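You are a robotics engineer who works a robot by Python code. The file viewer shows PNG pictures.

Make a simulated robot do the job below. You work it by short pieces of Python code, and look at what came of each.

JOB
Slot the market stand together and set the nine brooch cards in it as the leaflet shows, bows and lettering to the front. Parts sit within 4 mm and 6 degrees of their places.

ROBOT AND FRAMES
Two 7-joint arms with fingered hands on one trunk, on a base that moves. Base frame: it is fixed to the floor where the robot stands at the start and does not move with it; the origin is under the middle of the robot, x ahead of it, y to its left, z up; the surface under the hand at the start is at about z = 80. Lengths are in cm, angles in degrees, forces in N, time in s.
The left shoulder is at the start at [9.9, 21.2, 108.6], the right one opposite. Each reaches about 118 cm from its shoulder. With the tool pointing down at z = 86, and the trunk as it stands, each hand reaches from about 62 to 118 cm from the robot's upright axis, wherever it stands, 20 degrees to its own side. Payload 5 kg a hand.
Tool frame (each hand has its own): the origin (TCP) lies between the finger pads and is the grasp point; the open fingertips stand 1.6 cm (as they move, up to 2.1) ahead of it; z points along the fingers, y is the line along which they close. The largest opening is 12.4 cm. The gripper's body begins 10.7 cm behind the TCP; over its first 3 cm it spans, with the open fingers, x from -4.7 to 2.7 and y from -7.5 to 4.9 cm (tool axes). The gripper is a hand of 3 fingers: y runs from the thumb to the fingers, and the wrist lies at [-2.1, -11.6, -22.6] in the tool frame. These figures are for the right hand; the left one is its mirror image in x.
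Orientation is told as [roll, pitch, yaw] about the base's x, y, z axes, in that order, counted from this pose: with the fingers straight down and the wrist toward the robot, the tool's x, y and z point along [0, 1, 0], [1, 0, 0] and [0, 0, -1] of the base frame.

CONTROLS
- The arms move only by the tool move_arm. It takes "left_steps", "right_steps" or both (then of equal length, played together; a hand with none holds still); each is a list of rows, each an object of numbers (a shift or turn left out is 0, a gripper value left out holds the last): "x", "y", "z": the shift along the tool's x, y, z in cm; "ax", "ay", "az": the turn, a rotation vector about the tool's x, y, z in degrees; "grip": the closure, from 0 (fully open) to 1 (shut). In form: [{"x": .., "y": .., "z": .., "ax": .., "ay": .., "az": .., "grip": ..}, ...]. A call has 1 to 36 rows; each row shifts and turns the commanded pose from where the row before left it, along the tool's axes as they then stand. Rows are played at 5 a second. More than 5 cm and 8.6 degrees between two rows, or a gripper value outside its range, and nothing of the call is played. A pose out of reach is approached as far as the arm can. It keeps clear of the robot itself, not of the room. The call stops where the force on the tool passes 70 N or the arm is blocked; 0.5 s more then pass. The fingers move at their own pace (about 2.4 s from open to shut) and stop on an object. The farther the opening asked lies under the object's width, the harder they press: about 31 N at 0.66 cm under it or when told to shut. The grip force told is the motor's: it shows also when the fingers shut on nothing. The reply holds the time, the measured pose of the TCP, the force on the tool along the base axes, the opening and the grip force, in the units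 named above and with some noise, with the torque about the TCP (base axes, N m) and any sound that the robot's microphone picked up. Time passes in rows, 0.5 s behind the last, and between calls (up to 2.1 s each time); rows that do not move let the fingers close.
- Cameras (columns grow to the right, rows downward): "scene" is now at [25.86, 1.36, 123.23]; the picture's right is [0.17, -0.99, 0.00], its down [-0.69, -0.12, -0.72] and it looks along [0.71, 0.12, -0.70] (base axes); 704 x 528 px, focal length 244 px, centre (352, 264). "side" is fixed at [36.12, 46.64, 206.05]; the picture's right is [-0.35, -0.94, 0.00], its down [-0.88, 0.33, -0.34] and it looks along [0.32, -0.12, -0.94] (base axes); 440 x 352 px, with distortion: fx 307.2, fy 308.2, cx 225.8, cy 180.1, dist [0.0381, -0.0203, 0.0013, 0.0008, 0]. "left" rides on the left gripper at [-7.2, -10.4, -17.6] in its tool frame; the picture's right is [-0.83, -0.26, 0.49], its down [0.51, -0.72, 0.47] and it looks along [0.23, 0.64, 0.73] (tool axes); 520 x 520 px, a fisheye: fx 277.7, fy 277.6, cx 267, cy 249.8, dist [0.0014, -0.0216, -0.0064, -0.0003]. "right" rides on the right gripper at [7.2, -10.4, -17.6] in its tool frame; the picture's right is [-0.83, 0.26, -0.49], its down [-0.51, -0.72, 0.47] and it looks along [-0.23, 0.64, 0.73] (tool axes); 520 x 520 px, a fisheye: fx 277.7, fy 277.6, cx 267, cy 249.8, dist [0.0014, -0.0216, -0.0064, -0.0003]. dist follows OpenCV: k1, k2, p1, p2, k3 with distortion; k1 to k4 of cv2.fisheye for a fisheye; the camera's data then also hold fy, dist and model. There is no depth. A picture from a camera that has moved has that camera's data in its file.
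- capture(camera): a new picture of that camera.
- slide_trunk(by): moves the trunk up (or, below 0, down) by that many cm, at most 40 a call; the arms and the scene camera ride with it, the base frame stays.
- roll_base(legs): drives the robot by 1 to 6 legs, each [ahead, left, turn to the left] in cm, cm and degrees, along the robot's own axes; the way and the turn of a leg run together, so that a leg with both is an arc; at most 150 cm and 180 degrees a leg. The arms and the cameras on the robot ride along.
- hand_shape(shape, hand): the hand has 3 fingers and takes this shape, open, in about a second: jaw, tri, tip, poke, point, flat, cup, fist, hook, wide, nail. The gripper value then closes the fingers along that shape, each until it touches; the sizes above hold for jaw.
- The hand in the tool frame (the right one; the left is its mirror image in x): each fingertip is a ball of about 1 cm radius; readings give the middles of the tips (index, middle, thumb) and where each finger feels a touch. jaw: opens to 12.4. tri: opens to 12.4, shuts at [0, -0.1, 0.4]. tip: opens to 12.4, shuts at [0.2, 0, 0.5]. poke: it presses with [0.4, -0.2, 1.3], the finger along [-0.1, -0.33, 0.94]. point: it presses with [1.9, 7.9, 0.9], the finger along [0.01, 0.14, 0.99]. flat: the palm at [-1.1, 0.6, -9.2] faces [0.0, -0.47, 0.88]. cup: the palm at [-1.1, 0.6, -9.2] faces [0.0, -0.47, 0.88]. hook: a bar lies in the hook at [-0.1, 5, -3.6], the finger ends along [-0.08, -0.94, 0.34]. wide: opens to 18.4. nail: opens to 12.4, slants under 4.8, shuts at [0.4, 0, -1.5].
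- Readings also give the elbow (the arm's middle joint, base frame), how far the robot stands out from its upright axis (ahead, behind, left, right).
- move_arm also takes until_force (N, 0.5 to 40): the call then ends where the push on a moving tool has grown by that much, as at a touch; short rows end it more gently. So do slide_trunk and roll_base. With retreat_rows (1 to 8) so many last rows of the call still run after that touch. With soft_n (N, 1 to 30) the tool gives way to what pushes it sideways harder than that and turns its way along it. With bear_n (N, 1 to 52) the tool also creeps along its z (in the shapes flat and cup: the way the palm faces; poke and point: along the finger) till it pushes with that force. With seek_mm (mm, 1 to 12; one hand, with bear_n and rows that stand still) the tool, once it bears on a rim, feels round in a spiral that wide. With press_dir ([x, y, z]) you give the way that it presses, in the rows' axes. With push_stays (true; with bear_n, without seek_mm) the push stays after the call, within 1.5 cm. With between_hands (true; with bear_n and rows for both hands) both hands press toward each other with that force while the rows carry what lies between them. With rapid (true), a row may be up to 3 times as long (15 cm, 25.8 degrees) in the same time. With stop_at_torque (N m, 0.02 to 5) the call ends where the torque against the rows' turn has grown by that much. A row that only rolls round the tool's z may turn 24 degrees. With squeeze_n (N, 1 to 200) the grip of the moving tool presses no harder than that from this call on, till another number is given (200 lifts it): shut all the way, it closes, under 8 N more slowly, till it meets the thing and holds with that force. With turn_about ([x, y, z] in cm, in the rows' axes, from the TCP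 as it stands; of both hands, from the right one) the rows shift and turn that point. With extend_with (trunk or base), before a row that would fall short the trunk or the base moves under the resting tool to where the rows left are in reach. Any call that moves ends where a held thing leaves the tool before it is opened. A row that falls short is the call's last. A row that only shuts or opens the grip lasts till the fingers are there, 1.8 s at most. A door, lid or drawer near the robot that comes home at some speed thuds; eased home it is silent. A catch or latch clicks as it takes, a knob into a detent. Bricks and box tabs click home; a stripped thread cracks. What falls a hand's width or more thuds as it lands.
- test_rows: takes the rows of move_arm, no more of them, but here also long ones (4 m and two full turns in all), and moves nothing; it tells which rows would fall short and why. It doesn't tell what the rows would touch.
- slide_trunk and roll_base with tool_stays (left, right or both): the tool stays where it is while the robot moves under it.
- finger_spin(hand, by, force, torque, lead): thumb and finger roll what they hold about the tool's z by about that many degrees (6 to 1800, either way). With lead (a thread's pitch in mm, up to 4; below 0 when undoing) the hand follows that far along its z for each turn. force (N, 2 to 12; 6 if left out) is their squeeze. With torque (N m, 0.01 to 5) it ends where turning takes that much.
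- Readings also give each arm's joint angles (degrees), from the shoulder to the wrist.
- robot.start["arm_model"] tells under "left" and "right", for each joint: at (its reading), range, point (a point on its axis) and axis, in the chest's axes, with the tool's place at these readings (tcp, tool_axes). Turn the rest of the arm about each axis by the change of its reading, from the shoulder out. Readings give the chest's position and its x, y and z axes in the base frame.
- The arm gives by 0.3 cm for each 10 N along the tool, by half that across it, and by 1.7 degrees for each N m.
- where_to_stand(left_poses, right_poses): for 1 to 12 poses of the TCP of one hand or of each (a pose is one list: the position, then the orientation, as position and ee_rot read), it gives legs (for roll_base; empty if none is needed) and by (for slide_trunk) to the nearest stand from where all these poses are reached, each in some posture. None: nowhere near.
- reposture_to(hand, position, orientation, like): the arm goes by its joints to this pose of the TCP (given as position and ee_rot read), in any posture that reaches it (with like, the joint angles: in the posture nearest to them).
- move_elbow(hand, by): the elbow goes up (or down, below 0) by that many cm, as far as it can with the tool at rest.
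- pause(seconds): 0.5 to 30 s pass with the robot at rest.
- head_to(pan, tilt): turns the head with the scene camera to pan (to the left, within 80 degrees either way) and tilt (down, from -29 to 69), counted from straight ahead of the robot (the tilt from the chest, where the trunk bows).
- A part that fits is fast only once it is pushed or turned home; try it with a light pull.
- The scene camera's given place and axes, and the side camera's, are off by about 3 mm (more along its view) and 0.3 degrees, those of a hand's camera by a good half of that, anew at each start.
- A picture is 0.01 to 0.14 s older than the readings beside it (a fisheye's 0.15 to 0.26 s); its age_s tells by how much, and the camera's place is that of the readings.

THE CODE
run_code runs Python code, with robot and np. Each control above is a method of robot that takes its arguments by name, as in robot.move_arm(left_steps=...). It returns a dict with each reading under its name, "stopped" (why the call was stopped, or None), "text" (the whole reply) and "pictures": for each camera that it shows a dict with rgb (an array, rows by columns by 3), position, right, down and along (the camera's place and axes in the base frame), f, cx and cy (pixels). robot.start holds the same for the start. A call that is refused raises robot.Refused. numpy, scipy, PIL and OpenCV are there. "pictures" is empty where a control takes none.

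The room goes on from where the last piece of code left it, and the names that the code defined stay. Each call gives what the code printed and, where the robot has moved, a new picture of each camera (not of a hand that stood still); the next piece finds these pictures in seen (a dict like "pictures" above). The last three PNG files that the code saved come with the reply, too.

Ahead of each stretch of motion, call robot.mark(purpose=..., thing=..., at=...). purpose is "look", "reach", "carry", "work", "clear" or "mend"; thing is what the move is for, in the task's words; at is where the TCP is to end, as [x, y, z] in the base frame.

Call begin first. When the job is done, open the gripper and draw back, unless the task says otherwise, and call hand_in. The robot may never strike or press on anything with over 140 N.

Request:
begin()

```text
The code runs in /workdir/runs/start0.
time_s: 0.0
left_position: [55.67, 33.57, 103.71]
left_ee_rot: [0.0, 0.0, 0.0]
left_wrist_force: [0.8, 0.5, 0.4]
left_moment: [-0.01, -0.02, 0.0]
left_finger_gap: 12.34
left_grasp_force: 0.0
left_shape: jaw
left_fingertips: [[-0.87, 7.13, 0.44], [1.61, 7.12, 0.49], [0.04, -7.22, 0.09]]
left_joint angles: [83.5, 67.2, -10.2, 136.2, 74.8, -106.7, 48.1]
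left_elbow: [26.73, 64.93, 98.53]
right_position: [65.79, -21.98, 109.13]
right_ee_rot: [0.0, 0.0, 0.0]
right_wrist_force: [-0.1, -0.4, -0.3]
right_moment: [0.03, -0.02, 0.01]
right_finger_gap: 12.34
right_grasp_force: 0.1
right_shape: jaw
right_fingertips: [[0.88, 7.11, 0.37], [-1.63, 7.25, 0.47], [0.05, -7.18, 0.21]]
right_joint angles: [113.1, 50.3, -40.1, 123.5, -111.9, 111.2, -124.6]
right_elbow: [42.07, -56.79, 104.24]
trunk travel left (down, up): [-27.5, 28.8]
robot x, y, heading: [-0.13, -0.27, -0.1]
stands out: [75.3, 29.7, 74.6, 65.9]
chest position: [8.3, 0.04, 109.87]
chest axes: [[0.8074, 0.0, -0.59], [0.0, 1.0, 0.0], [0.59, 0.0, 0.8074]]
head pan, tilt: [9.6, 44.3]
at 0 s; pictures: scene, right, left, side
```

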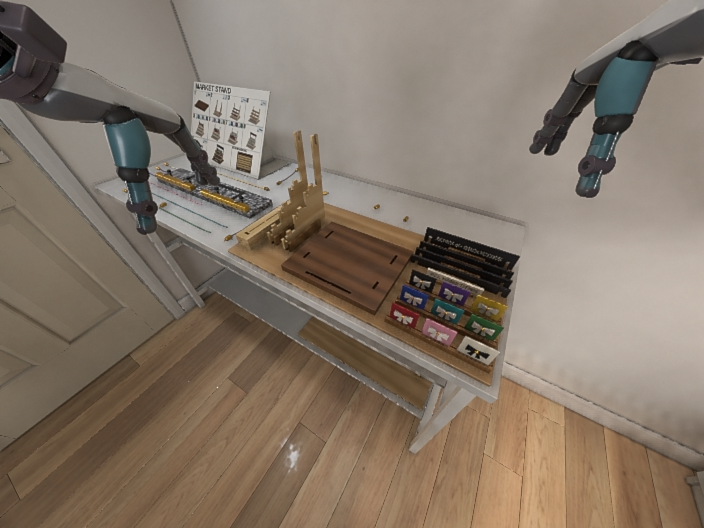

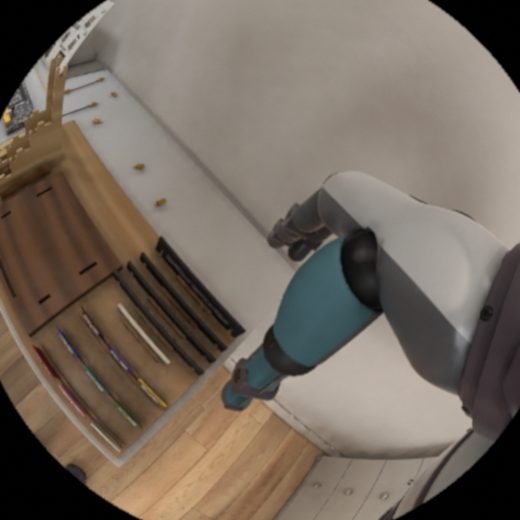

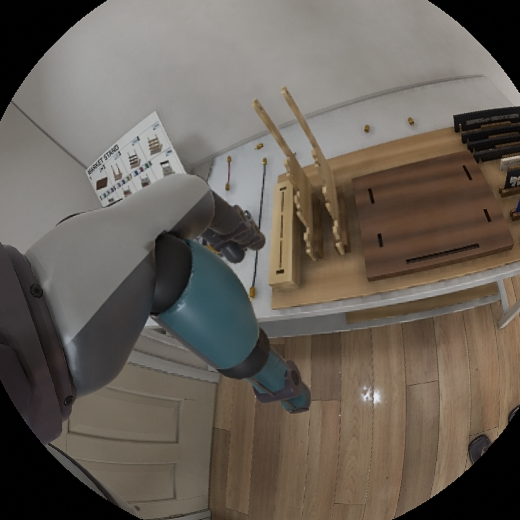

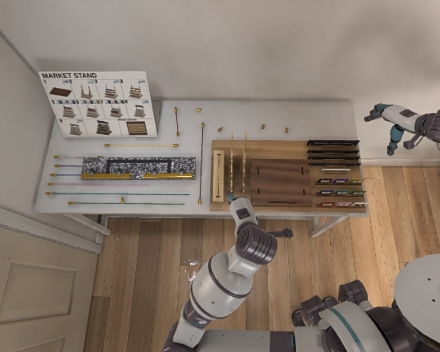

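```python
from PIL import Image
import cv2, os
print(os.getcwd())
P=robot.start['pictures']
for k,v in P.items():
    print(k,{a:(b if a!='rgb' else b.shape) for a,b in v.items()})
print({k:v for k,v in robot.start.items() if k not in('pictures','text')})
def crop(pic,box,s,name):
    im=Image.fromarray(pic['rgb'] if isinstance(pic,dict) else pic).crop(box)
    im=im.resize((int(im.width*s),int(im.height*s)),Image.LANCZOS); im.save(name)
crop(P['scene'],(180,70,290,190),8,'a.png')
crop(P['scene'],(220,120,530,400),4,'b.png')
crop(P['side'],(30,60,380,230),4,'c.png')
```

```text
/workdir/runs/start0
scene {'position': array([ 25.86,   1.36, 123.23]), 'right': array([ 0.1666, -0.986 ,  0.    ]), 'down': array([-0.6887, -0.1163, -0.7156]), 'along': array([ 0.7056,  0.1192, -0.6985]), 'f': 244.5, 'cx': 352.0, 'cy': 264.0, 'age_s': 0.112, 'rgb': (528, 704, 3)}
right {'position': array([ 55.34, -14.73, 126.83]), 'right': array([ 0.2609, -0.8303,  0.4926]), 'down': array([-0.7208, -0.5069, -0.4727]), 'along': array([ 0.6421, -0.2318, -0.7308]), 'f': 277.7, 'cx': 267.0, 'cy': 249.8, 'fy': 277.6, 'dist': array([ 0.0014, -0.0216, -0.0064, -0.0003]), 'model': 'fisheye', 'age_s': 0.169, 'rgb': (520, 520, 3)}
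left {'position': array([ 45.22,  26.24, 121.52]), 'right': array([-0.2614, -0.8289, -0.4946]), 'down': array([-0.7225,  0.5078, -0.4692]), 'along': array([ 0.64  ,  0.2347, -0.7316]), 'f': 277.7, 'cx': 267.0, 'cy': 249.8, 'fy': 277.6, 'dist': array([ 0.0014, -0.0216, -0.0064, -0.0003]), 'model': 'fisheye', 'age_s': 0.228, 'rgb': (520, 520, 3)}
side {'position': array([ 36.12,  46.64, 206.05]), 'right': array([-0.3546, -0.935 ,  0.    ]), 'down': array([-0.8786,  0.3332, -0.342 ]), 'along': array([ 0.3198, -0.1213, -0.9397]), 'f': 307.2, 'cx': 225.8, 'cy': 180.1, 'fy': 308.2, 'dist': array([ 0.0381, -0.0203,  0.0013,  0.0008,  0.    ]), 'model': 'radial', 'age_s': 0.119, 'rgb': (352, 440, 3)}
{'stopped': None, 'time_s': 0.0, 'left_position': [55.67, 33.57, 103.71], 'left_ee_rot': [0.0, 0.0, 0.0], 'left_wrist_force': [0.8, 0.5, 0.4], 'left_moment': [-0.01, -0.02, 0.0], 'left_finger_gap': 12.34, 'left_grasp_force': 0.0, 'left_shape': 'jaw', 'left_fingertips': [[-0.87, 7.13, 0.44], [1.61, 7.12, 0.49], [0.04, -7.22, 0.09]], 'left_joint angles': [83.5, 67.2, -10.2, 136.2, 74.8, -106.7, 48.1], 'left_elbow': [26.73, 64.93, 98.53], 'right_position': [65.79, -21.98, 109.13], 'right_ee_rot': [0.0, 0.0, 0.0], 'right_wrist_force': [-0.1, -0.4, -0.3], 'right_moment': [0.03, -0.02, 0.01], 'right_finger_gap': 12.34, 'right_grasp_force': 0.1, 'right_shape': 'jaw', 'right_fingertips': [[0.88, 7.11, 0.37], [-1.63, 7.25, 0.47], [0.05, -7.18, 0.21]], 'right_joint angles': [113.1, 50.3, -40.1, 123.5, -111.9, 111.2, -124.6], 'right_elbow': [42.07, -56.79, 104.24], 'trunk travel left (down, up)': [-27.5, 28.8], 'robot x, y, heading': [-0.13, -0.27, -0.1], 'stands out': [75.3, 29.7, 74.6, 65.9], 'chest position': [8.3, 0.04, 109.87], 'chest axes': [[0.8074, 0.0, -0.59], [0.0, 1.0, 0.0], [0.59,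 0.0, 0.8074]], 'head pan, tilt': [9.6, 44.3], 'arm_model': {'left': {'at': [83.52, 67.2, -10.18, 136.16, 74.78, -106.68, 48.08], 'range': [[-66.0, 170.0], [-23.0, 147.0], [-147.0, 147.0], [2.0, 144.0], [-164.0, 164.0], [-115.0, 115.0], [-172.0, 172.0]], 'point': [[2.0, 12.79, 0.0], [2.0, 21.17, 0.0], [7.53, 34.4, -0.63], [21.4, 65.03, 1.35], [21.81, 57.08, 13.57], [19.15, 35.69, 34.48], [24.41, 35.69, 32.88]], 'axis': [[0.0, -1.0, 0.0], [0.1128, 0.0, 0.9936], [-0.385, -0.9219, 0.0437], [0.8816, -0.3814, -0.2779], [0.0887, 0.7123, -0.6962], [-0.2158, -0.6686, -0.7116], [-0.9569, -0.0001, 0.2903]], 'slides': [False, False, False, False, False, False, False], 'tcp': [41.79, 33.55, 23.09], 'tool_axes': [[-0.0003, 1.0, -0.0006], [0.8078, 0.0006, 0.5895], [0.5895, -0.0003, -0.8078]]}, 'right': {'at': [113.1, 50.33, -40.09, 123.47, -111.9, 111.24, -124.59], 'range': [[-66.0, 170.0], [-23.0, 147.0], [-147.0, 147.0], [2.0, 144.0], [-164.0, 164.0], [-115.0, 115.0], [-172.0, 172.0]], 'point': [[2.0, -12.8, 0.0], [2.0, -21.17, 0.0], [10.43, -32.22, 3.6], [30.65, -56.52, 15.21], [29.98, -47.17, 26.37], [24.15, -24.12, 44.72], [29.42, -24.12, 43.13]], 'axis': [[0.0, -1.0, 0.0], [0.3924, 0.0, -0.9198], [0.5872, -0.7697, 0.2505], [-0.7943, -0.4884, 0.3612], [-0.194, 0.7674, 0.6111], [-0.2378, 0.5675, -0.7883], [0.9573, -0.0001, -0.2889]], 'slides': [False, False, False, False, False, False, False], 'tcp': [46.81, -21.99, 33.37], 'tool_axes': [[0.0, 1.0, -0.0002], [0.8069, 0.0001, 0.5907], [0.5907, -0.0002, -0.8069]]}}}
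at 0 s; pictures: a.png, b.png, c.png
```

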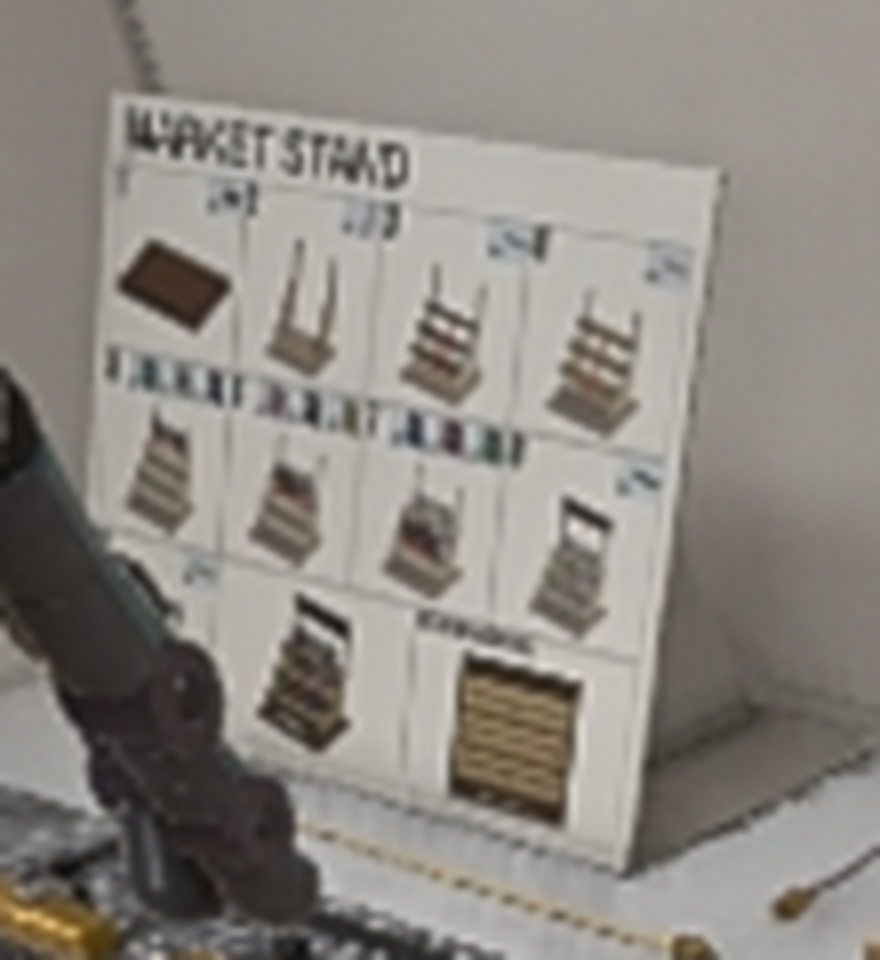

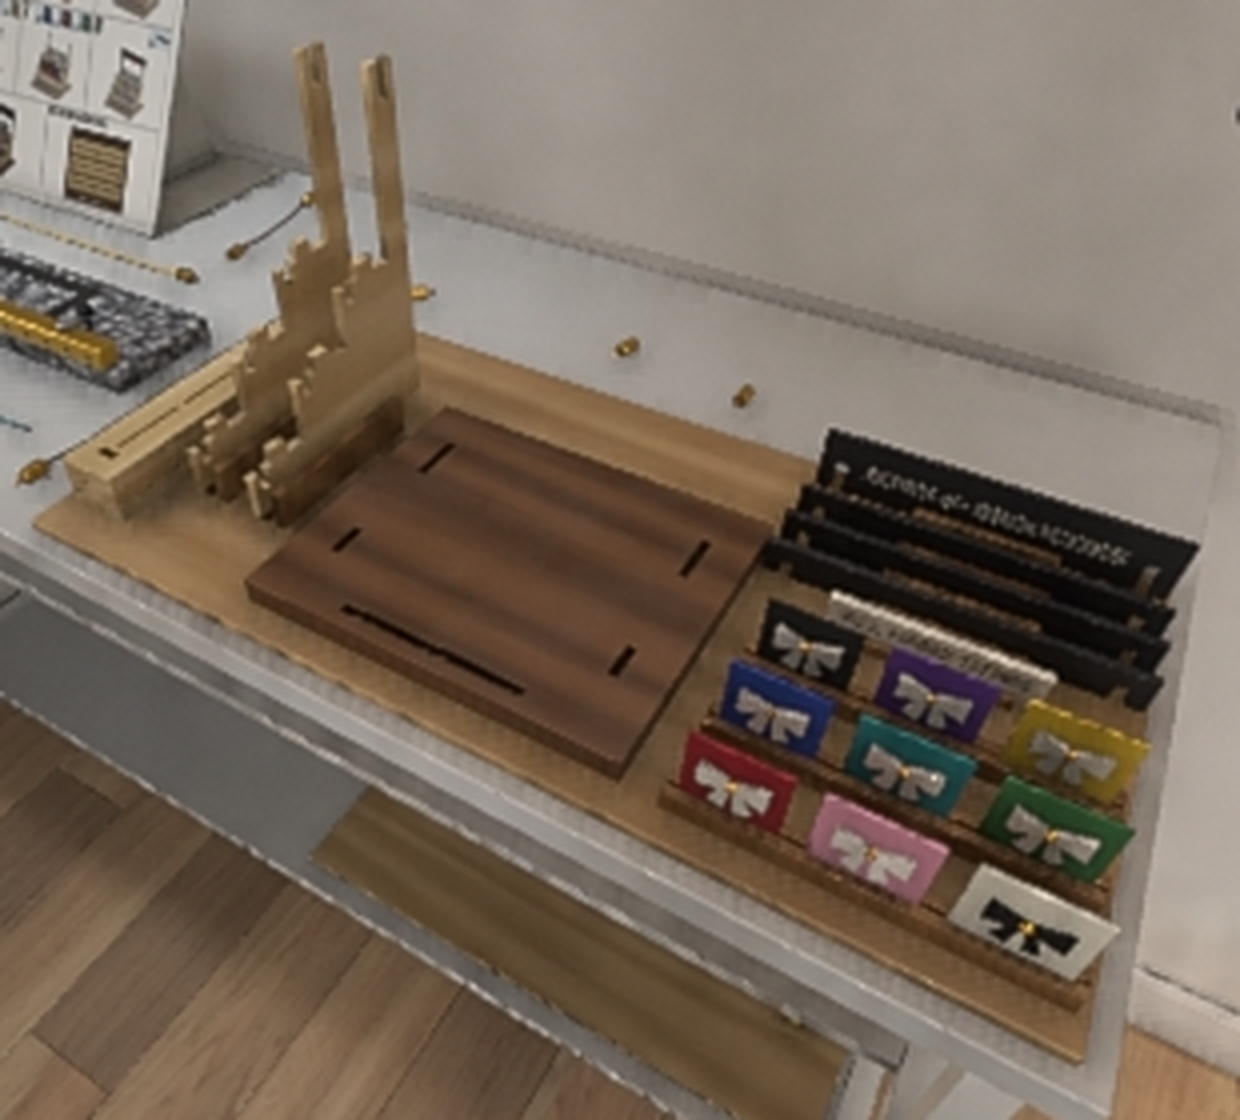

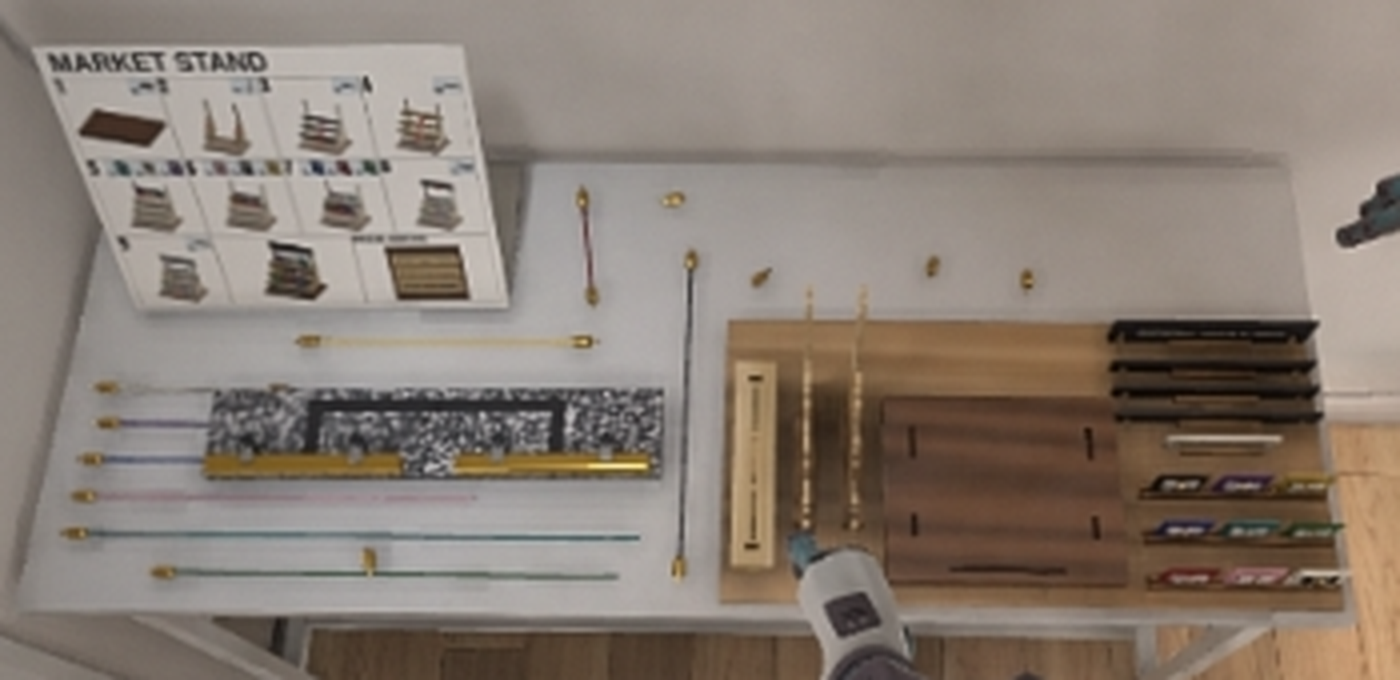

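```python
open('/workdir/util.py','w').write('''
import numpy as np, cv2
from PIL import Image, ImageDraw
from scipy.spatial.transform import Rotation as Rot
def camR(c): 
    M=np.array([c['right'],c['down'],c['along']],float)
    u,s,vt=np.linalg.svd(M); return u@vt
def proj(c,X):
    X=np.asarray(X,float); sh=X.shape[:-1]; X=X.reshape(-1,3)
    Y=(X-np.array(c['position']))@camR(c).T
    fx=c['f']; fy=c.get('fy',fx); m=c.get('model')
    if m=='fisheye':
        r=np.hypot(Y[:,0],Y[:,1])+1e-12; th=np.arctan2(r,Y[:,2]); k=c['dist']
        td=th*(1+k[0]*th**2+k[1]*th**4+k[2]*th**6+k[3]*th**8)
        x=Y[:,0]/r*td; y=Y[:,1]/r*td
        x[th>1.35]=1e3
    else:
        x=Y[:,0]/Y[:,2]; y=Y[:,1]/Y[:,2]
        if m=='radial':
            k1,k2,p1,p2,k3=c['dist']; r2=x*x+y*y; g=1+k1*r2+k2*r2*r2+k3*r2**3
            x,y=x*g+2*p1*x*y+p2*(r2+2*x*x), y*g+p1*(r2+2*y*y)+2*p2*x*y
        x[Y[:,2]<=0]=1e3
    return np.stack([fx*x+c['cx'],fy*y+c['cy']],-1).reshape(sh+(2,))
def ray(c,uv):
    fx=c['f']; fy=c.get('fy',fx); m=c.get('model')
    x=(uv[0]-c['cx'])/fx; y=(uv[1]-c['cy'])/fy
    if m=='fisheye':
        td=np.hypot(x,y)+1e-12; th=td; k=c['dist']
        for i in range(30): th=td/(1+k[0]*th**2+k[1]*th**4+k[2]*th**6+k[3]*th**8)
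        d=np.array([x/td*np.sin(th),y/td*np.sin(th),np.cos(th)])
    else:
        if m=='radial':
            k1,k2,p1,p2,k3=c['dist']; x0,y0=x,y
            for i in range(20):
                r2=x*x+y*y; g=1+k1*r2+k2*r2*r2+k3*r2**3
                x,y=(x0-2*p1*x*y-p2*(r2+2*x*x))/g,(y0-p1*(r2+2*y*y)-2*p2*x*y)/g
        d=np.array([x,y,1.]); d/=np.linalg.norm(d)
    return camR(c).T@d
def onz(c,uv,z):
    d=ray(c,uv); p=np.array(c['position']); return p+d*(z-p[2])/d[2]
def onplane(c,uv,p0,n):
    d=ray(c,uv); p=np.array(c['position']); n=np.asarray(n,float); return p+d*((np.asarray(p0)-p)@n)/(d@n)
def tri(obs):
    A=np.zeros((3,3)); b=np.zeros(3)
    for c,uv in obs:
        d=ray(c,uv); M=np.eye(3)-np.outer(d,d); A+=M; b+=M@np.array(c['position'])
    X=np.linalg.solve(A,b)
    return X,[np.round(proj(c,X)-uv,1) for c,uv in obs]
def warp(c,o,ex,ey,w,h,s):
    # image of plane: pixel(i,j) -> o+ex*i/s+ey*j/s
    i,j=np.meshgrid(np.arange(int(w*s)),np.arange(int(h*s)))
    X=np.asarray(o,float)+i[...,None]/s*np.asarray(ex,float)+j[...,None]/s*np.asarray(ey,float)
    uv=proj(c,X).astype(np.float32)
    return cv2.remap(np.ascontiguousarray(c['rgb']),uv[...,0],uv[...,1],cv2.INTER_CUBIC)
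def zoom(c,box,s,name=None,grid=10,gamma=1.0,pts=None):
    rgb=c['rgb'] if isinstance(c,dict) else c
    x0,y0,x1,y1=box
    a=rgb[max(y0,0):y1,max(x0,0):x1]; x0=max(x0,0); y0=max(y0,0)
    a=cv2.resize(np.ascontiguousarray(a),None,fx=s,fy=s,interpolation=cv2.INTER_CUBIC)
    if gamma!=1: a=(255*(a/255.)**gamma).astype(np.uint8)
    im=Image.fromarray(a); d=ImageDraw.Draw(im)
    if grid:
        for x in range(-(-x0//grid)*grid,x1,grid):
            X=(x-x0+.5)*s; d.line([X,0,X,8],fill=(255,0,0)); d.text((X+2,8),str(x),fill=(255,0,0))
        for y in range(-(-y0//grid)*grid,y1,grid):
            Y=(y-y0+.5)*s; d.line([0,Y,8,Y],fill=(255,0,0)); d.text((10,Y-5),str(y),fill=(255,0,0))
    if pts is not None:
        for p in pts:
            X=(p[0]-x0+.5)*s;Y=(p[1]-y0+.5)*s; d.ellipse([X-2,Y-2,X+2,Y+2],fill=(0,255,0))
    if name: im.save(name)
    return im
''')
import sys; sys.path.insert(0,'/workdir')
from util import *
P0={k:dict(v) for k,v in P.items()}
zoom(P0['left'],(230,70,520,330),4,'a.png',20)
zoom(P0['right'],(0,40,270,480),3,'b.png',20)
zoom(P0['side'],(200,120,380,220),7,'c.png',10)
```

```text
at 0 s; pictures: a.png, b.png, c.png
```

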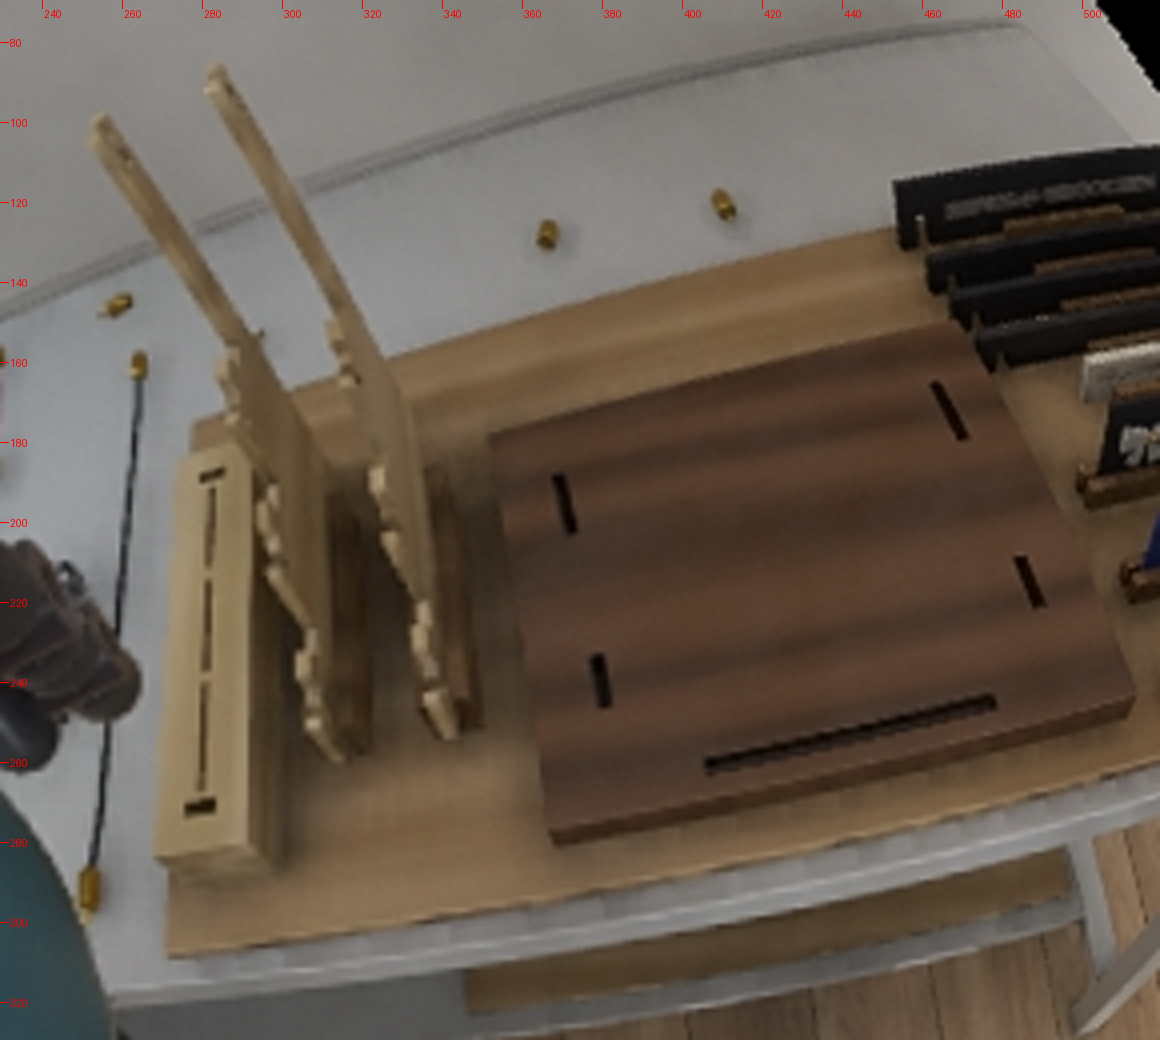

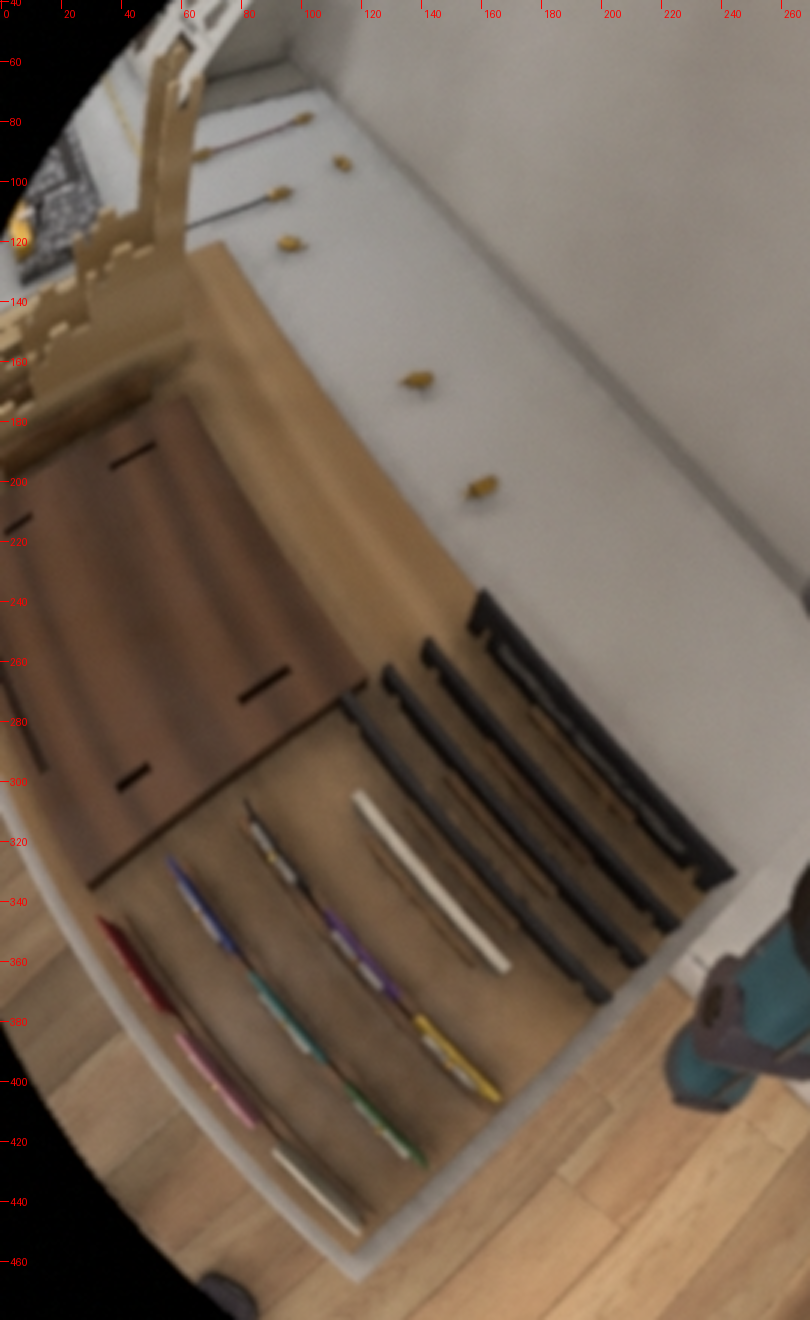

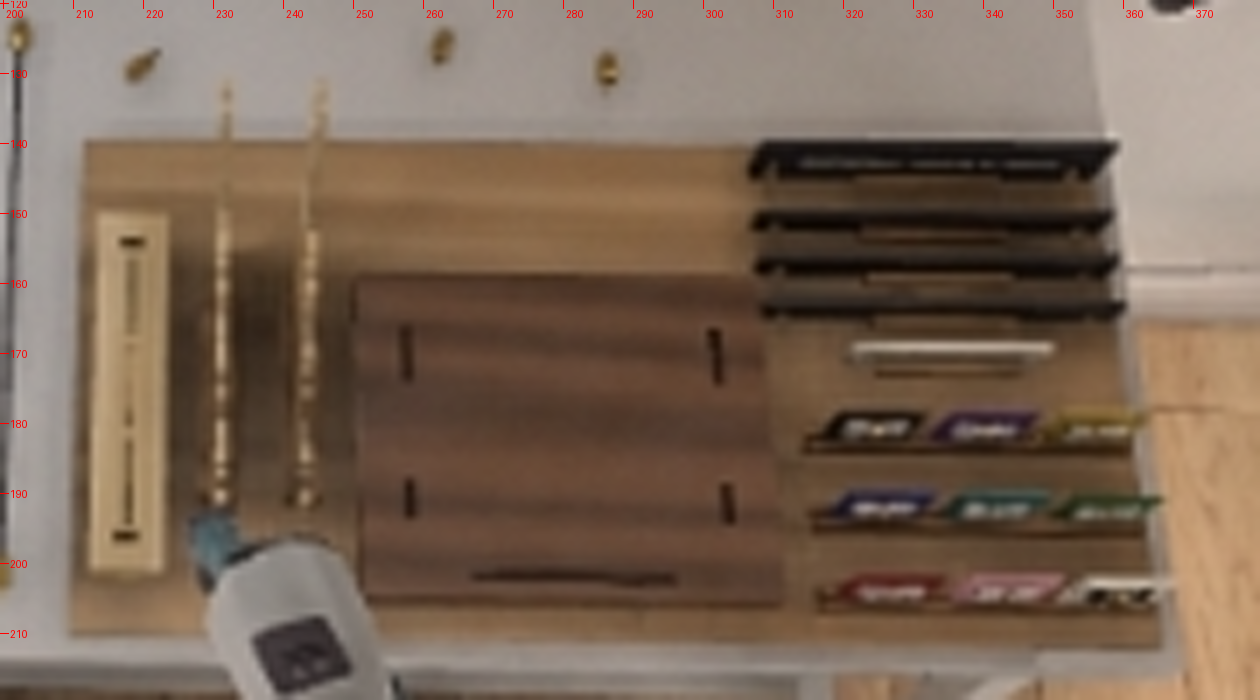

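```python
def Z(box,s,x,y): return np.array([max(box[0],0)+x/s-.5,max(box[1],0)+y/s-.5])
L=lambda x,y:(P0['left'],Z((230,70),4,x,y))
R=lambda x,y:(P0['right'],Z((0,40),3,x,y))
S=lambda x,y:(P0['side'],Z((200,120),7,x,y))
C=lambda x,y:(P0['scene'],Z((220,120),4,x,y))
pts={'slotBL':[L(565,504),R(133,455),S(406,354),C(436,458)],
'slotFL':[L(600,681),R(18,524),S(410,498),C(346,540)],
'slotBR':[L(950,411),R(264,685),S(715,356),C(695,558)],
'slotFR':[L(1030,582),R(133,777),S(727,503),C(622,661)],
'baseBL':[L(488,434),R(184,395),S(356,276),C(447,407)],
'baseFR':[L(1134,700),R(85,884),S(783,600),C(620,765)],
'baseFL':[L(552,832),C(246,583)],
'matBL':[L(192,422),R(220,240),S(85,141)],
'matFL':[L(166,956),S(72,634),C(33,523)],
'post1':[L(100,118),C(310,45),S(226,82)],
'post2':[L(217,68),C(377,58),S(320,84)],
'shelfFL':[L(156,852),C(66,462),S(90,570)],
'shelfBL':[L(177,456),S(97,212)],
'nut1':[L(547,235),R(420,380),S(442,46),C(627,347)],
'nut2':[L(724,205),R(484,487),S(607,69),C(743,395)],
'hdrTL':[L(893,181),R(484,589),S(762,141),C(830,429)],
'hdrTR':[R(737,872),S(1120,143),C(1198,543)],
}
T3={}
for k,o in pts.items():
    X,e=tri(o); T3[k]=X; print(k,X.round(2),[list(a) for a in e])
d=T3['slotBL']+T3['slotFL']-T3['slotBR']-T3['slotFR']; print(np.degrees(np.arctan2(-d[0],d[1])),np.linalg.norm(d)/2)
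```

```text
slotBL [77.33 16.63 82.81] [[np.float64(0.9), np.float64(-1.1)], [np.float64(0.6), np.float64(0.6)], [np.float64(-0.5), np.float64(0.6)], [np.float64(-0.4), np.float64(-0.6)]]
slotFL [68.53 20.11 82.79] [[np.float64(1.1), np.float64(-1.1)], [np.float64(0.6), np.float64(0.5)], [np.float64(-0.6), np.float64(1.0)], [np.float64(0.1), np.float64(-1.1)]]
slotBR [70.44 -1.11 82.64] [[np.float64(0.4), np.float64(-1.2)], [np.float64(1.6), np.float64(0.9)], [np.float64(-0.5), np.float64(0.8)], [np.float64(-0.7), np.float64(-0.6)]]
slotFR [61.57  2.38 82.65] [[np.float64(0.5), np.float64(-1.3)], [np.float64(1.4), np.float64(1.1)], [np.float64(-0.5), np.float64(0.9)], [np.float64(-0.5), np.float64(-1.0)]]
baseBL [83.35 17.37 82.82] [[np.float64(1.1), np.float64(-0.2)], [np.float64(0.8), np.float64(0.3)], [np.float64(-0.3), np.float64(0.3)], [np.float64(-0.7), np.float64(-0.6)]]
baseFR [55.01  1.82 82.29] [[np.float64(0.5), np.float64(-1.8)], [np.float64(1.5), np.float64(1.3)], [np.float64(-0.6), np.float64(1.1)], [np.float64(-0.6), np.float64(-1.2)]]
baseFL [64.19 25.12 82.04] [[np.float64(0.0), np.float64(-0.1)], [np.float64(-0.1), np.float64(0.1)]]
matBL [98.78 29.97 81.44] [[np.float64(1.0), np.float64(-0.7)], [np.float64(0.4), np.float64(-0.6)], [np.float64(-0.5), np.float64(0.6)]]
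matFL [68.43 41.8  81.02] [[np.float64(2.1), np.float64(-1.1)], [np.float64(-0.6), np.float64(0.7)], [np.float64(-0.3), np.float64(-0.8)]]
post1 [ 87.48  24.99 105.15] [[np.float64(0.2), np.float64(-0.2)], [np.float64(0.9), np.float64(-0.6)], [np.float64(-0.5), np.float64(0.6)]]
post2 [ 85.65  20.31 105.11] [[np.float64(-0.3), np.float64(-0.3)], [np.float64(0.9), np.float64(-0.2)], [np.float64(-0.4), np.float64(0.5)]]
shelfFL [70.95 39.54 84.46] [[np.float64(1.9), np.float64(0.2)], [np.float64(-0.2), np.float64(-0.9)], [np.float64(-0.5), np.float64(0.2)]]
shelfBL [92.19 31.31 85.08] [[np.float64(0.5), np.float64(-0.7)], [np.float64(-0.3), np.float64(0.3)]]
nut1 [97.49  5.47 80.54] [[np.float64(1.0), np.float64(-0.8)], [np.float64(0.9), np.float64(0.6)], [np.float64(-0.7), np.float64(0.5)], [np.float64(-0.4), np.float64(-0.5)]]
nut2 [92.06 -4.09 80.43] [[np.float64(0.4), np.float64(-0.8)], [np.float64(1.1), np.float64(0.8)], [np.float64(-0.6), np.float64(0.6)], [np.float64(-0.5), np.float64(-0.4)]]
hdrTL [81.9  -9.13 85.12] [[np.float64(0.7), np.float64(-0.2)], [np.float64(1.8), np.float64(1.0)], [np.float64(-0.6), np.float64(0.5)], [np.float64(-0.9), np.float64(-0.8)]]
hdrTR [ 73.82 -29.62  85.24] [[np.float64(2.4), np.float64(1.4)], [np.float64(-0.7), np.float64(0.6)], [np.float64(-0.8), np.float64(-0.9)]]
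-21.3339621842282 19.037138663797702
at 0 s; pictures: none, as the robot has not moved
```

```python
def avgcap(cam,n=6):
    ims=[];
    for i in range(n):
        r=robot.capture(camera=cam); p=r['pictures'][cam]; ims.append(p['rgb'].astype(np.float32))
    p=dict(p); p['rgb']=np.clip(np.mean(ims,0)+.5,0,255).astype(np.uint8); return p
sA=avgcap('scene'); dA=avgcap('side'); lA=avgcap('left'); rA=avgcap('right')
C2=lambda x,y:(P0['scene'],Z((180,70),8,x,y)); S2=lambda x,y:(P0['side'],Z((30,60),4,x,y))
LF={}
for k,o in {'TL':[C2(113,92),S2(35,47)],'TR':[C2(722,170),S2(463,45)],'BR':[C2(626,875),S2(510,307)]}.items():
    X,e=tri(o); LF[k]=X; print(k,X.round(1),e)
ex=LF['TR']-LF['TL']; w=np.linalg.norm(ex); ex/=w; ey=LF['BR']-LF['TR']; h=np.linalg.norm(ey); ey/=h
print(w,h,ex,ey)
a=warp(sA,LF['TL'],ex,ey,w,h,25); b=warp(dA,LF['TL'],ex,ey,w,h,25); c=warp(lA,LF['TL'],ex,ey,w,h,25)
Image.fromarray(a).save('a.png');Image.fromarray(b).save('b.png');Image.fromarray(c).save('c.png')
```

```text
TL [137.7  86.2 106.9] [array([ 0.2, -0.1]), array([-0.1,  0.2])]
TR [123.7  47.3 106.8] [array([-0.,  0.]), array([ 0., -0.])]
BR [109.7  52.5  80.6] [array([ 0.5, -0.3]), array([-0.2,  0.4])]
41.37653745581021 30.13529204510972 [-0.33828723 -0.94103731 -0.00324419] [-0.46598518  0.17362034 -0.86759079]
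at 0 s; pictures: a.png, b.png, c.png
```

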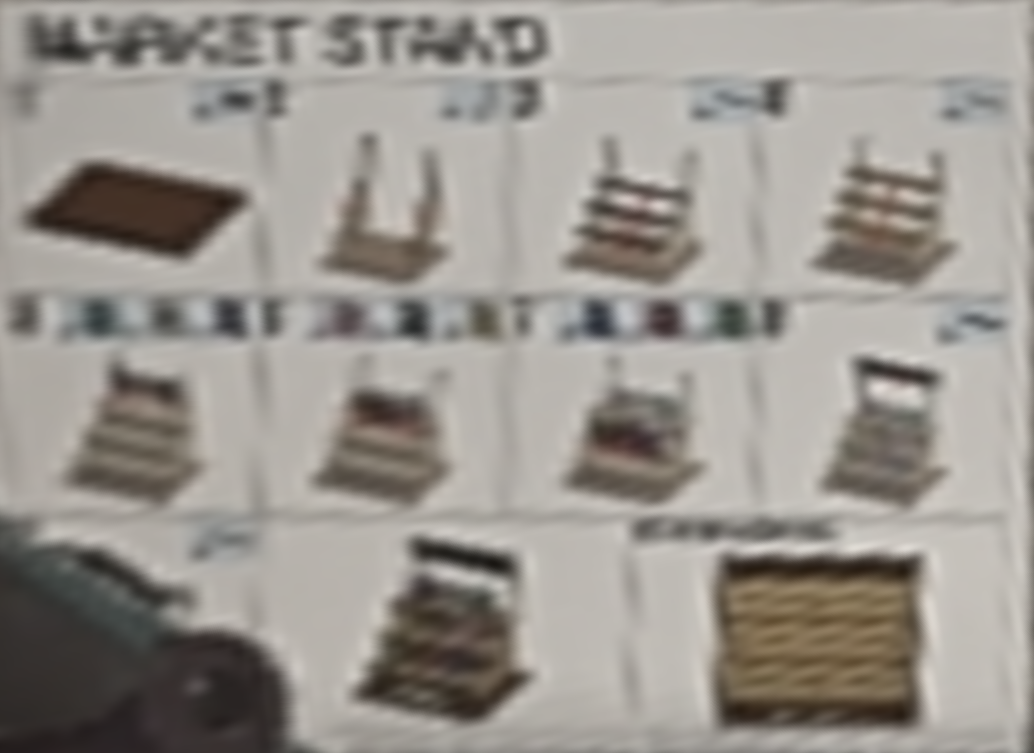

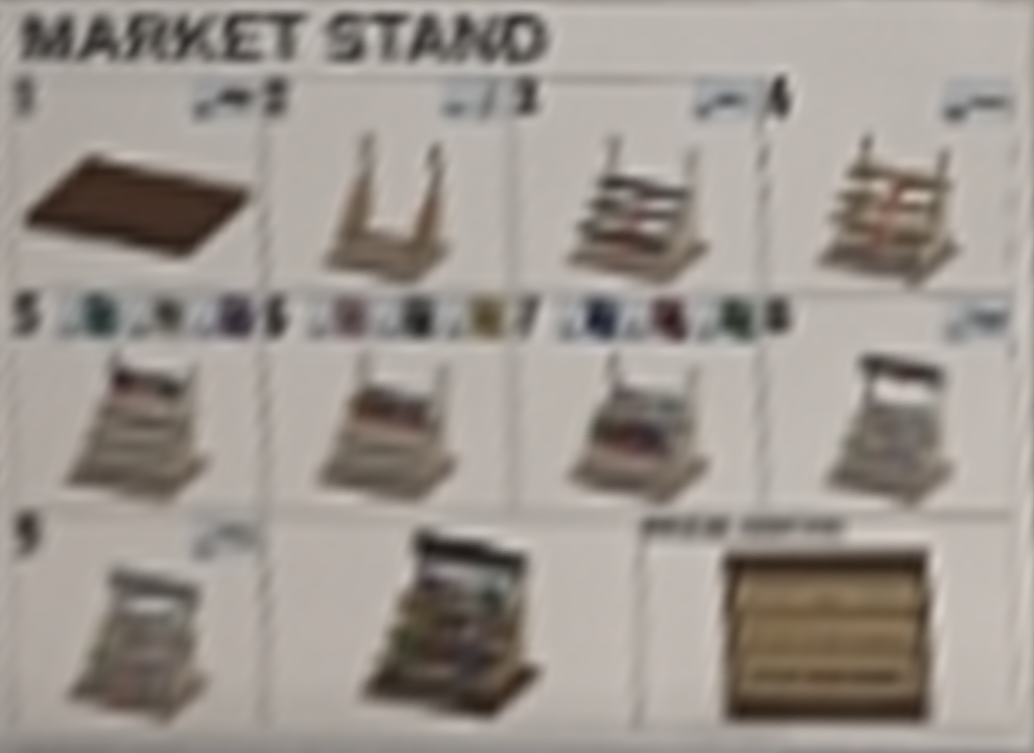

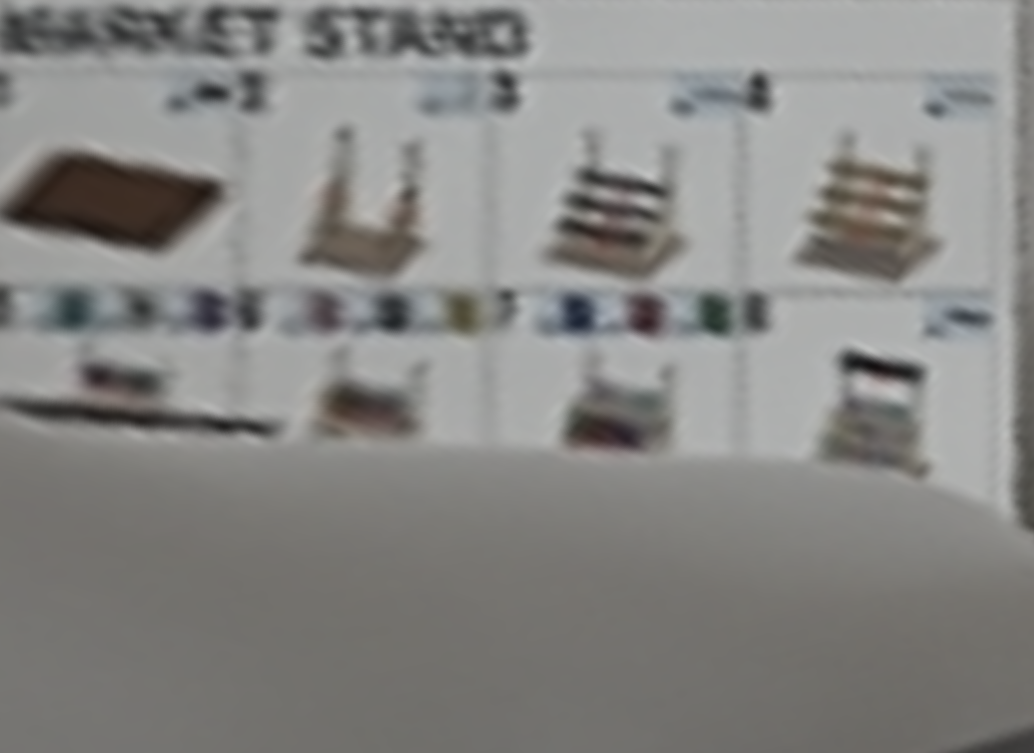

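```python
open('/workdir/kin.py','w').write('''
import numpy as np
from scipy.spatial.transform import Rotation as Rot
from scipy.optimize import least_squares
R0=np.array([[0,1,0],[1,0,0],[0,0,-1.]]).T
def Rz(a): return Rot.from_euler('z',a,degrees=True).as_matrix()
def Ry(a): return Rot.from_euler('y',a,degrees=True).as_matrix()
def Rx(a): return Rot.from_euler('x',a,degrees=True).as_matrix()
def e2R(e): return Rot.from_euler('xyz',e,degrees=True).as_matrix()@R0
def R2e(R): return Rot.from_matrix(R@R0.T).as_euler('xyz',degrees=True)
def fk(m,q,allp=False):
    R=np.eye(3); t=np.zeros(3); ps=[]
    for i in range(7):
        p=np.array(m['point'][i]); a=np.array(m['axis'][i]); a=a/np.linalg.norm(a)
        ps.append(R@p+t)
        Ri=Rot.from_rotvec(a*np.radians(q[i]-m['at'][i])).as_matrix()
        t=t+R@(p-Ri@p); R=R@Ri
    p=R@np.array(m['tcp'])+t; Rt=R@np.array(m['tool_axes']).T
    return (p,Rt,ps) if allp else (p,Rt)
def ik(m,cp,cR,p,R,q0,w=0.003):
    pc=cR.T@(np.asarray(p)-cp); Rc=cR.T@R; rg=np.array(m['range']); mid=rg.mean(1); half=(rg[:,1]-rg[:,0])/2
    def f(q):
        a,b=fk(m,q); return np.r_[a-pc,30*Rot.from_matrix(b@Rc.T).as_rotvec(),w*(q-q0),0.3*((q-mid)/half)**4]
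    s=least_squares(f,np.clip(q0,rg[:,0]+1,rg[:,1]-1),bounds=(rg[:,0],rg[:,1]))
    return s.x,np.linalg.norm(s.fun[:6]),np.min(np.minimum(s.x-rg[:,0],rg[:,1]-s.x))
''')
from kin import *
AM=robot.start['arm_model']
TH=-21.3
RT=Rz(TH)
W=lambda p:RT@np.asarray(p,float)      # table -> base
Tb=lambda p:np.asarray(p,float)@RT     # base -> table
for k,v in T3.items(): print(k,Tb(v).round(2))
for k,v in LF.items(): print(k,Tb(v).round(2))
cp0=np.array(robot.start['chest position']); cR0=np.array(robot.start['chest axes']).T
for h in('left','right'):
    p,Rr,ps=fk(AM[h],robot.start[h+'_joint angles'],True); print(cp0+cR0@p,R2e(cR0@Rr).round(1),[(cp0+cR0@x).round(1) for x in ps])
# top maps
for nm,c,z in(('a.png',dA,81.0),('b.png',sA,81.0)):
    im=warp(c,W([110,135,z]),W([0,-1,0]),W([-1,0,0]),150,70,9); im=Image.fromarray(im); d=ImageDraw.Draw(im)
    for v in range(-10,135,10): d.text(((135-v)*9,0),'|%d'%v,fill=(255,0,0))
    for u in range(50,110,10): d.text((0,(110-u)*9-5),'-%d'%u,fill=(255,0,0))
    im.save(nm)
```

```text
slotBL [66.01 43.58 82.81]
slotFL [56.55 43.63 82.79]
slotBR [66.03 24.55 82.64]
slotFR [56.51 24.58 82.65]
baseBL [71.35 46.46 82.82]
baseFR [50.59 21.68 82.29]
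baseFL [50.68 46.73 82.04]
matBL [81.15 63.81 81.44]
matFL [48.58 63.8  81.02]
post1 [ 72.43  55.06 105.15]
post2 [ 72.42  50.04 105.11]
shelfFL [51.74 62.61 84.46]
shelfBL [74.52 62.66 85.08]
nut1 [88.84 40.51 80.54]
nut2 [87.26 29.63 80.43]
hdrTL [79.63 21.24 85.12]
hdrTR [79.53 -0.79 85.24]
TL [ 97.02 130.34 106.89]
TR [ 98.13  88.97 106.76]
BR [83.14 88.75 80.62]
[ 55.63398519  33.56879335 103.81776274] [0.  0.1 0. ] [array([  9.9,  12.8, 108.7]), array([  9.9,  21.2, 108.7]), array([ 14. ,  34.4, 104.9]), array([26.4, 65.1, 98.3]), array([ 33.9,  57.1, 107.9]), array([ 44.1,  35.7, 126.4]), array([ 47.4,  35.7, 122. ])]
[ 65.77600246 -21.89589448 109.19121134] [-0.  -0.1  0.1] [array([  9.9, -12.8, 108.7]), array([  9.9, -21.1, 108.7]), array([ 18.9, -32.2, 106.6]), array([ 42. , -56.5, 104.1]), array([ 48.1, -47.1, 113.5]), array([ 54.2, -24. , 131.7]), array([ 57.5, -24. , 127.3])]
at 0 s; pictures: a.png, b.png
```

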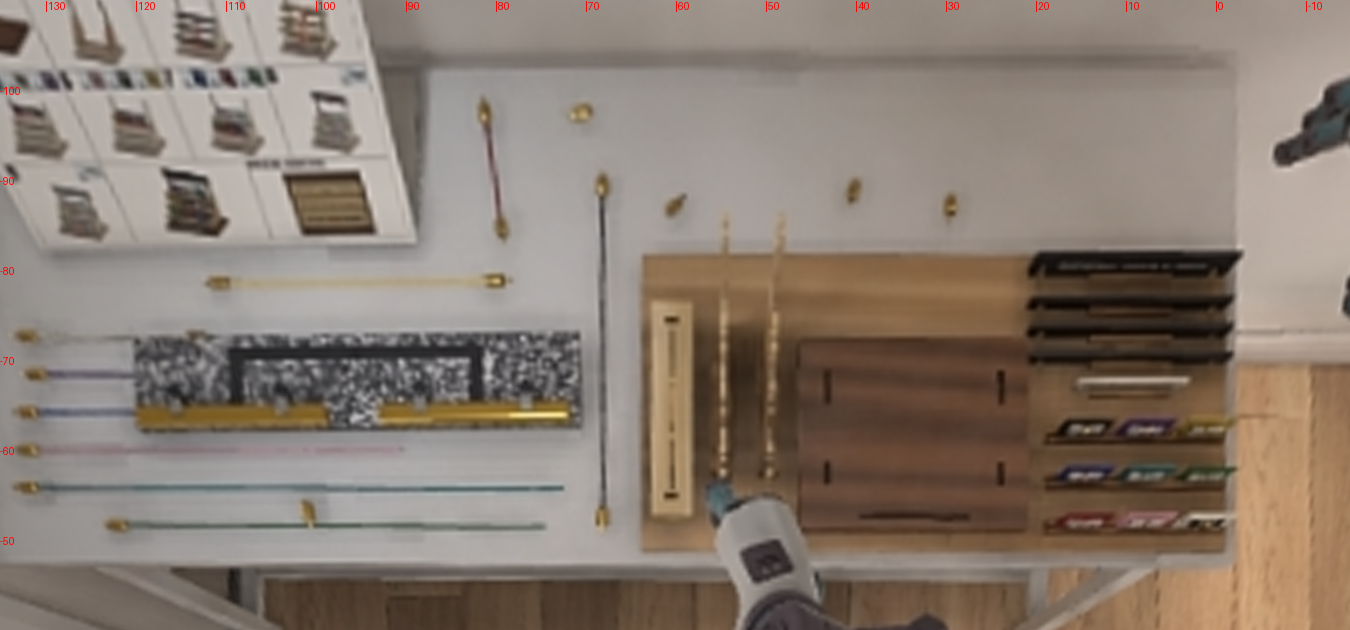

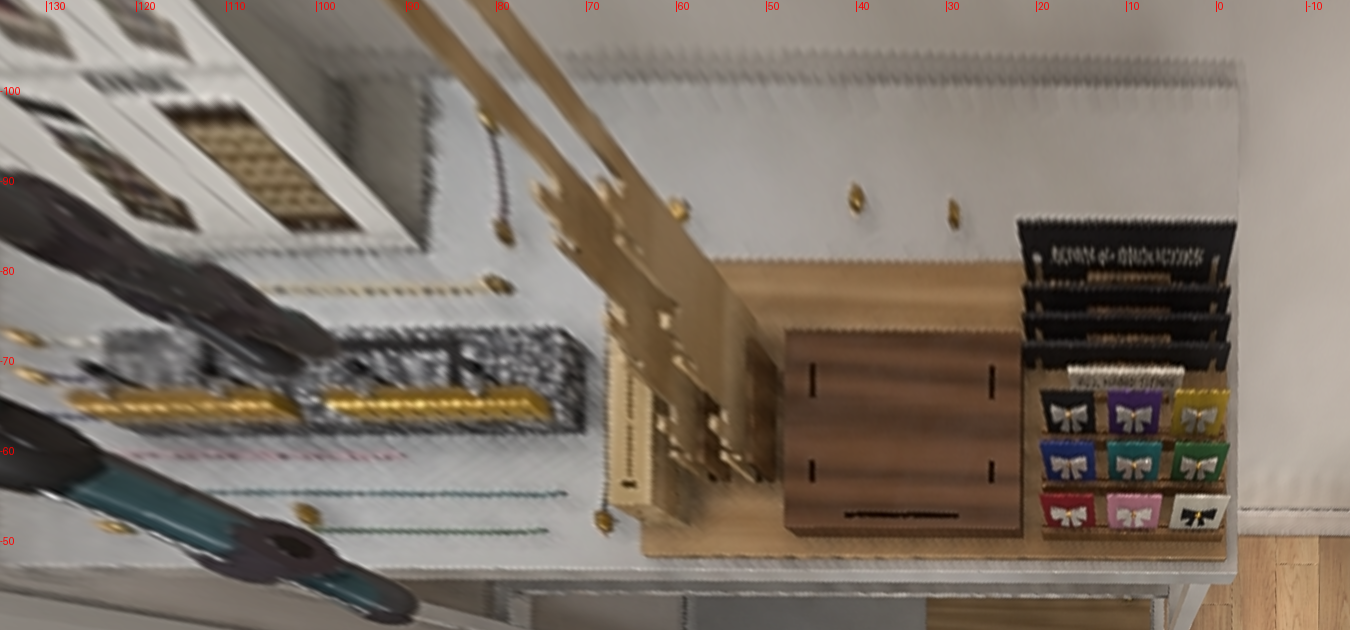

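```python
import time
qL0=np.array(robot.start['left_joint angles']); qR0=np.array(robot.start['right_joint angles'])
poses={'left':[([66,55,92],-90),([63,43.6,92],-90),([63,24.6,92],-90),([63,60.5,84],-90),([63,60.5,103],-90),([56,34,87],0),([68,34,97],0),([56,34,104],0)],
'right':[([70,10,83],0),([79.5,10,84],0),([52,3,85],0),([52,17,85],0),([52,17,100],0),([56,40,90],0),([68,40,100],0),([56,40,104],0),([72,34,108],0),([52.5,34,84],0),([63,24.6,92],90)]}
t=time.time()
for ub,vb in((0,34),(-10,34),(-18,34),(-25,34)):
    print('stand',ub,vb)
    for h in poses:
        out=[]
        for p,yw in poses[h]:
            q,e,mg=ik(AM[h],cp0+[ub,vb,0],cR0,p,e2R([0,0,yw]),qL0 if h=='left' else qR0)
            out.append('%.1f/%d'%(e,mg))
        print(' ',h,out)
print(time.time()-t)
lp=[list(W(p))+[0,0,y+TH] for p,y in poses['left']]; rp=[list(W(p))+[0,0,y+TH] for p,y in poses['right']]
r=robot.where_to_stand(left_poses=lp,right_poses=rp); print(r)
```

```text
stand 0 34
  left ['0.0/21', '0.0/24', '0.0/27', '0.0/24', '0.0/16', '0.0/5', '0.0/13', '0.0/10']
  right ['0.0/18', '0.0/33', '2.1/0', '3.9/0', '1.4/0', '0.0/10', '0.0/17', '0.0/13', '0.0/16', '0.0/1', '11.8/0']
stand -10 34
  left ['0.0/19', '0.0/23', '0.0/27', '0.0/22', '0.0/14', '0.0/13', '0.0/16', '0.0/11']
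  right ['0.0/34', '0.0/37', '0.0/9', '0.0/7', '0.0/10', '0.0/18', '0.0/21', '0.0/15', '0.0/20', '0.0/13', '14.3/0']
stand -18 34
  left ['0.0/18', '0.0/21', '0.0/26', '0.0/20', '0.0/12', '0.0/16', '0.0/19', '0.0/13']
  right ['0.0/36', '0.0/30', '0.0/20', '0.0/18', '0.0/21', '0.0/22', '0.0/25', '0.0/18', '0.0/24', '0.0/23', '16.4/0']
stand -25 34
  left ['0.0/16', '0.0/20', '0.0/25', '0.0/18', '0.0/11', '0.0/19', '0.0/23', '0.0/15']
  right ['0.0/33', '0.0/22', '0.0/30', '0.0/28', '0.0/24', '0.0/26', '0.0/29', '0.0/21', '0.0/29', '0.0/27', '18.3/0']
8.914024591445923
{'stopped': None, 'text': 'legs: [[7.5, 7.5, 0.0], [0.0, 0.0, -15.0]]\nby: 20.0', 'legs': [[7.5, 7.5, 0.0], [0.0, 0.0, -15.0]], 'by': 20.0, 'pictures': {}}
at 0 s; pictures: scene, side
```

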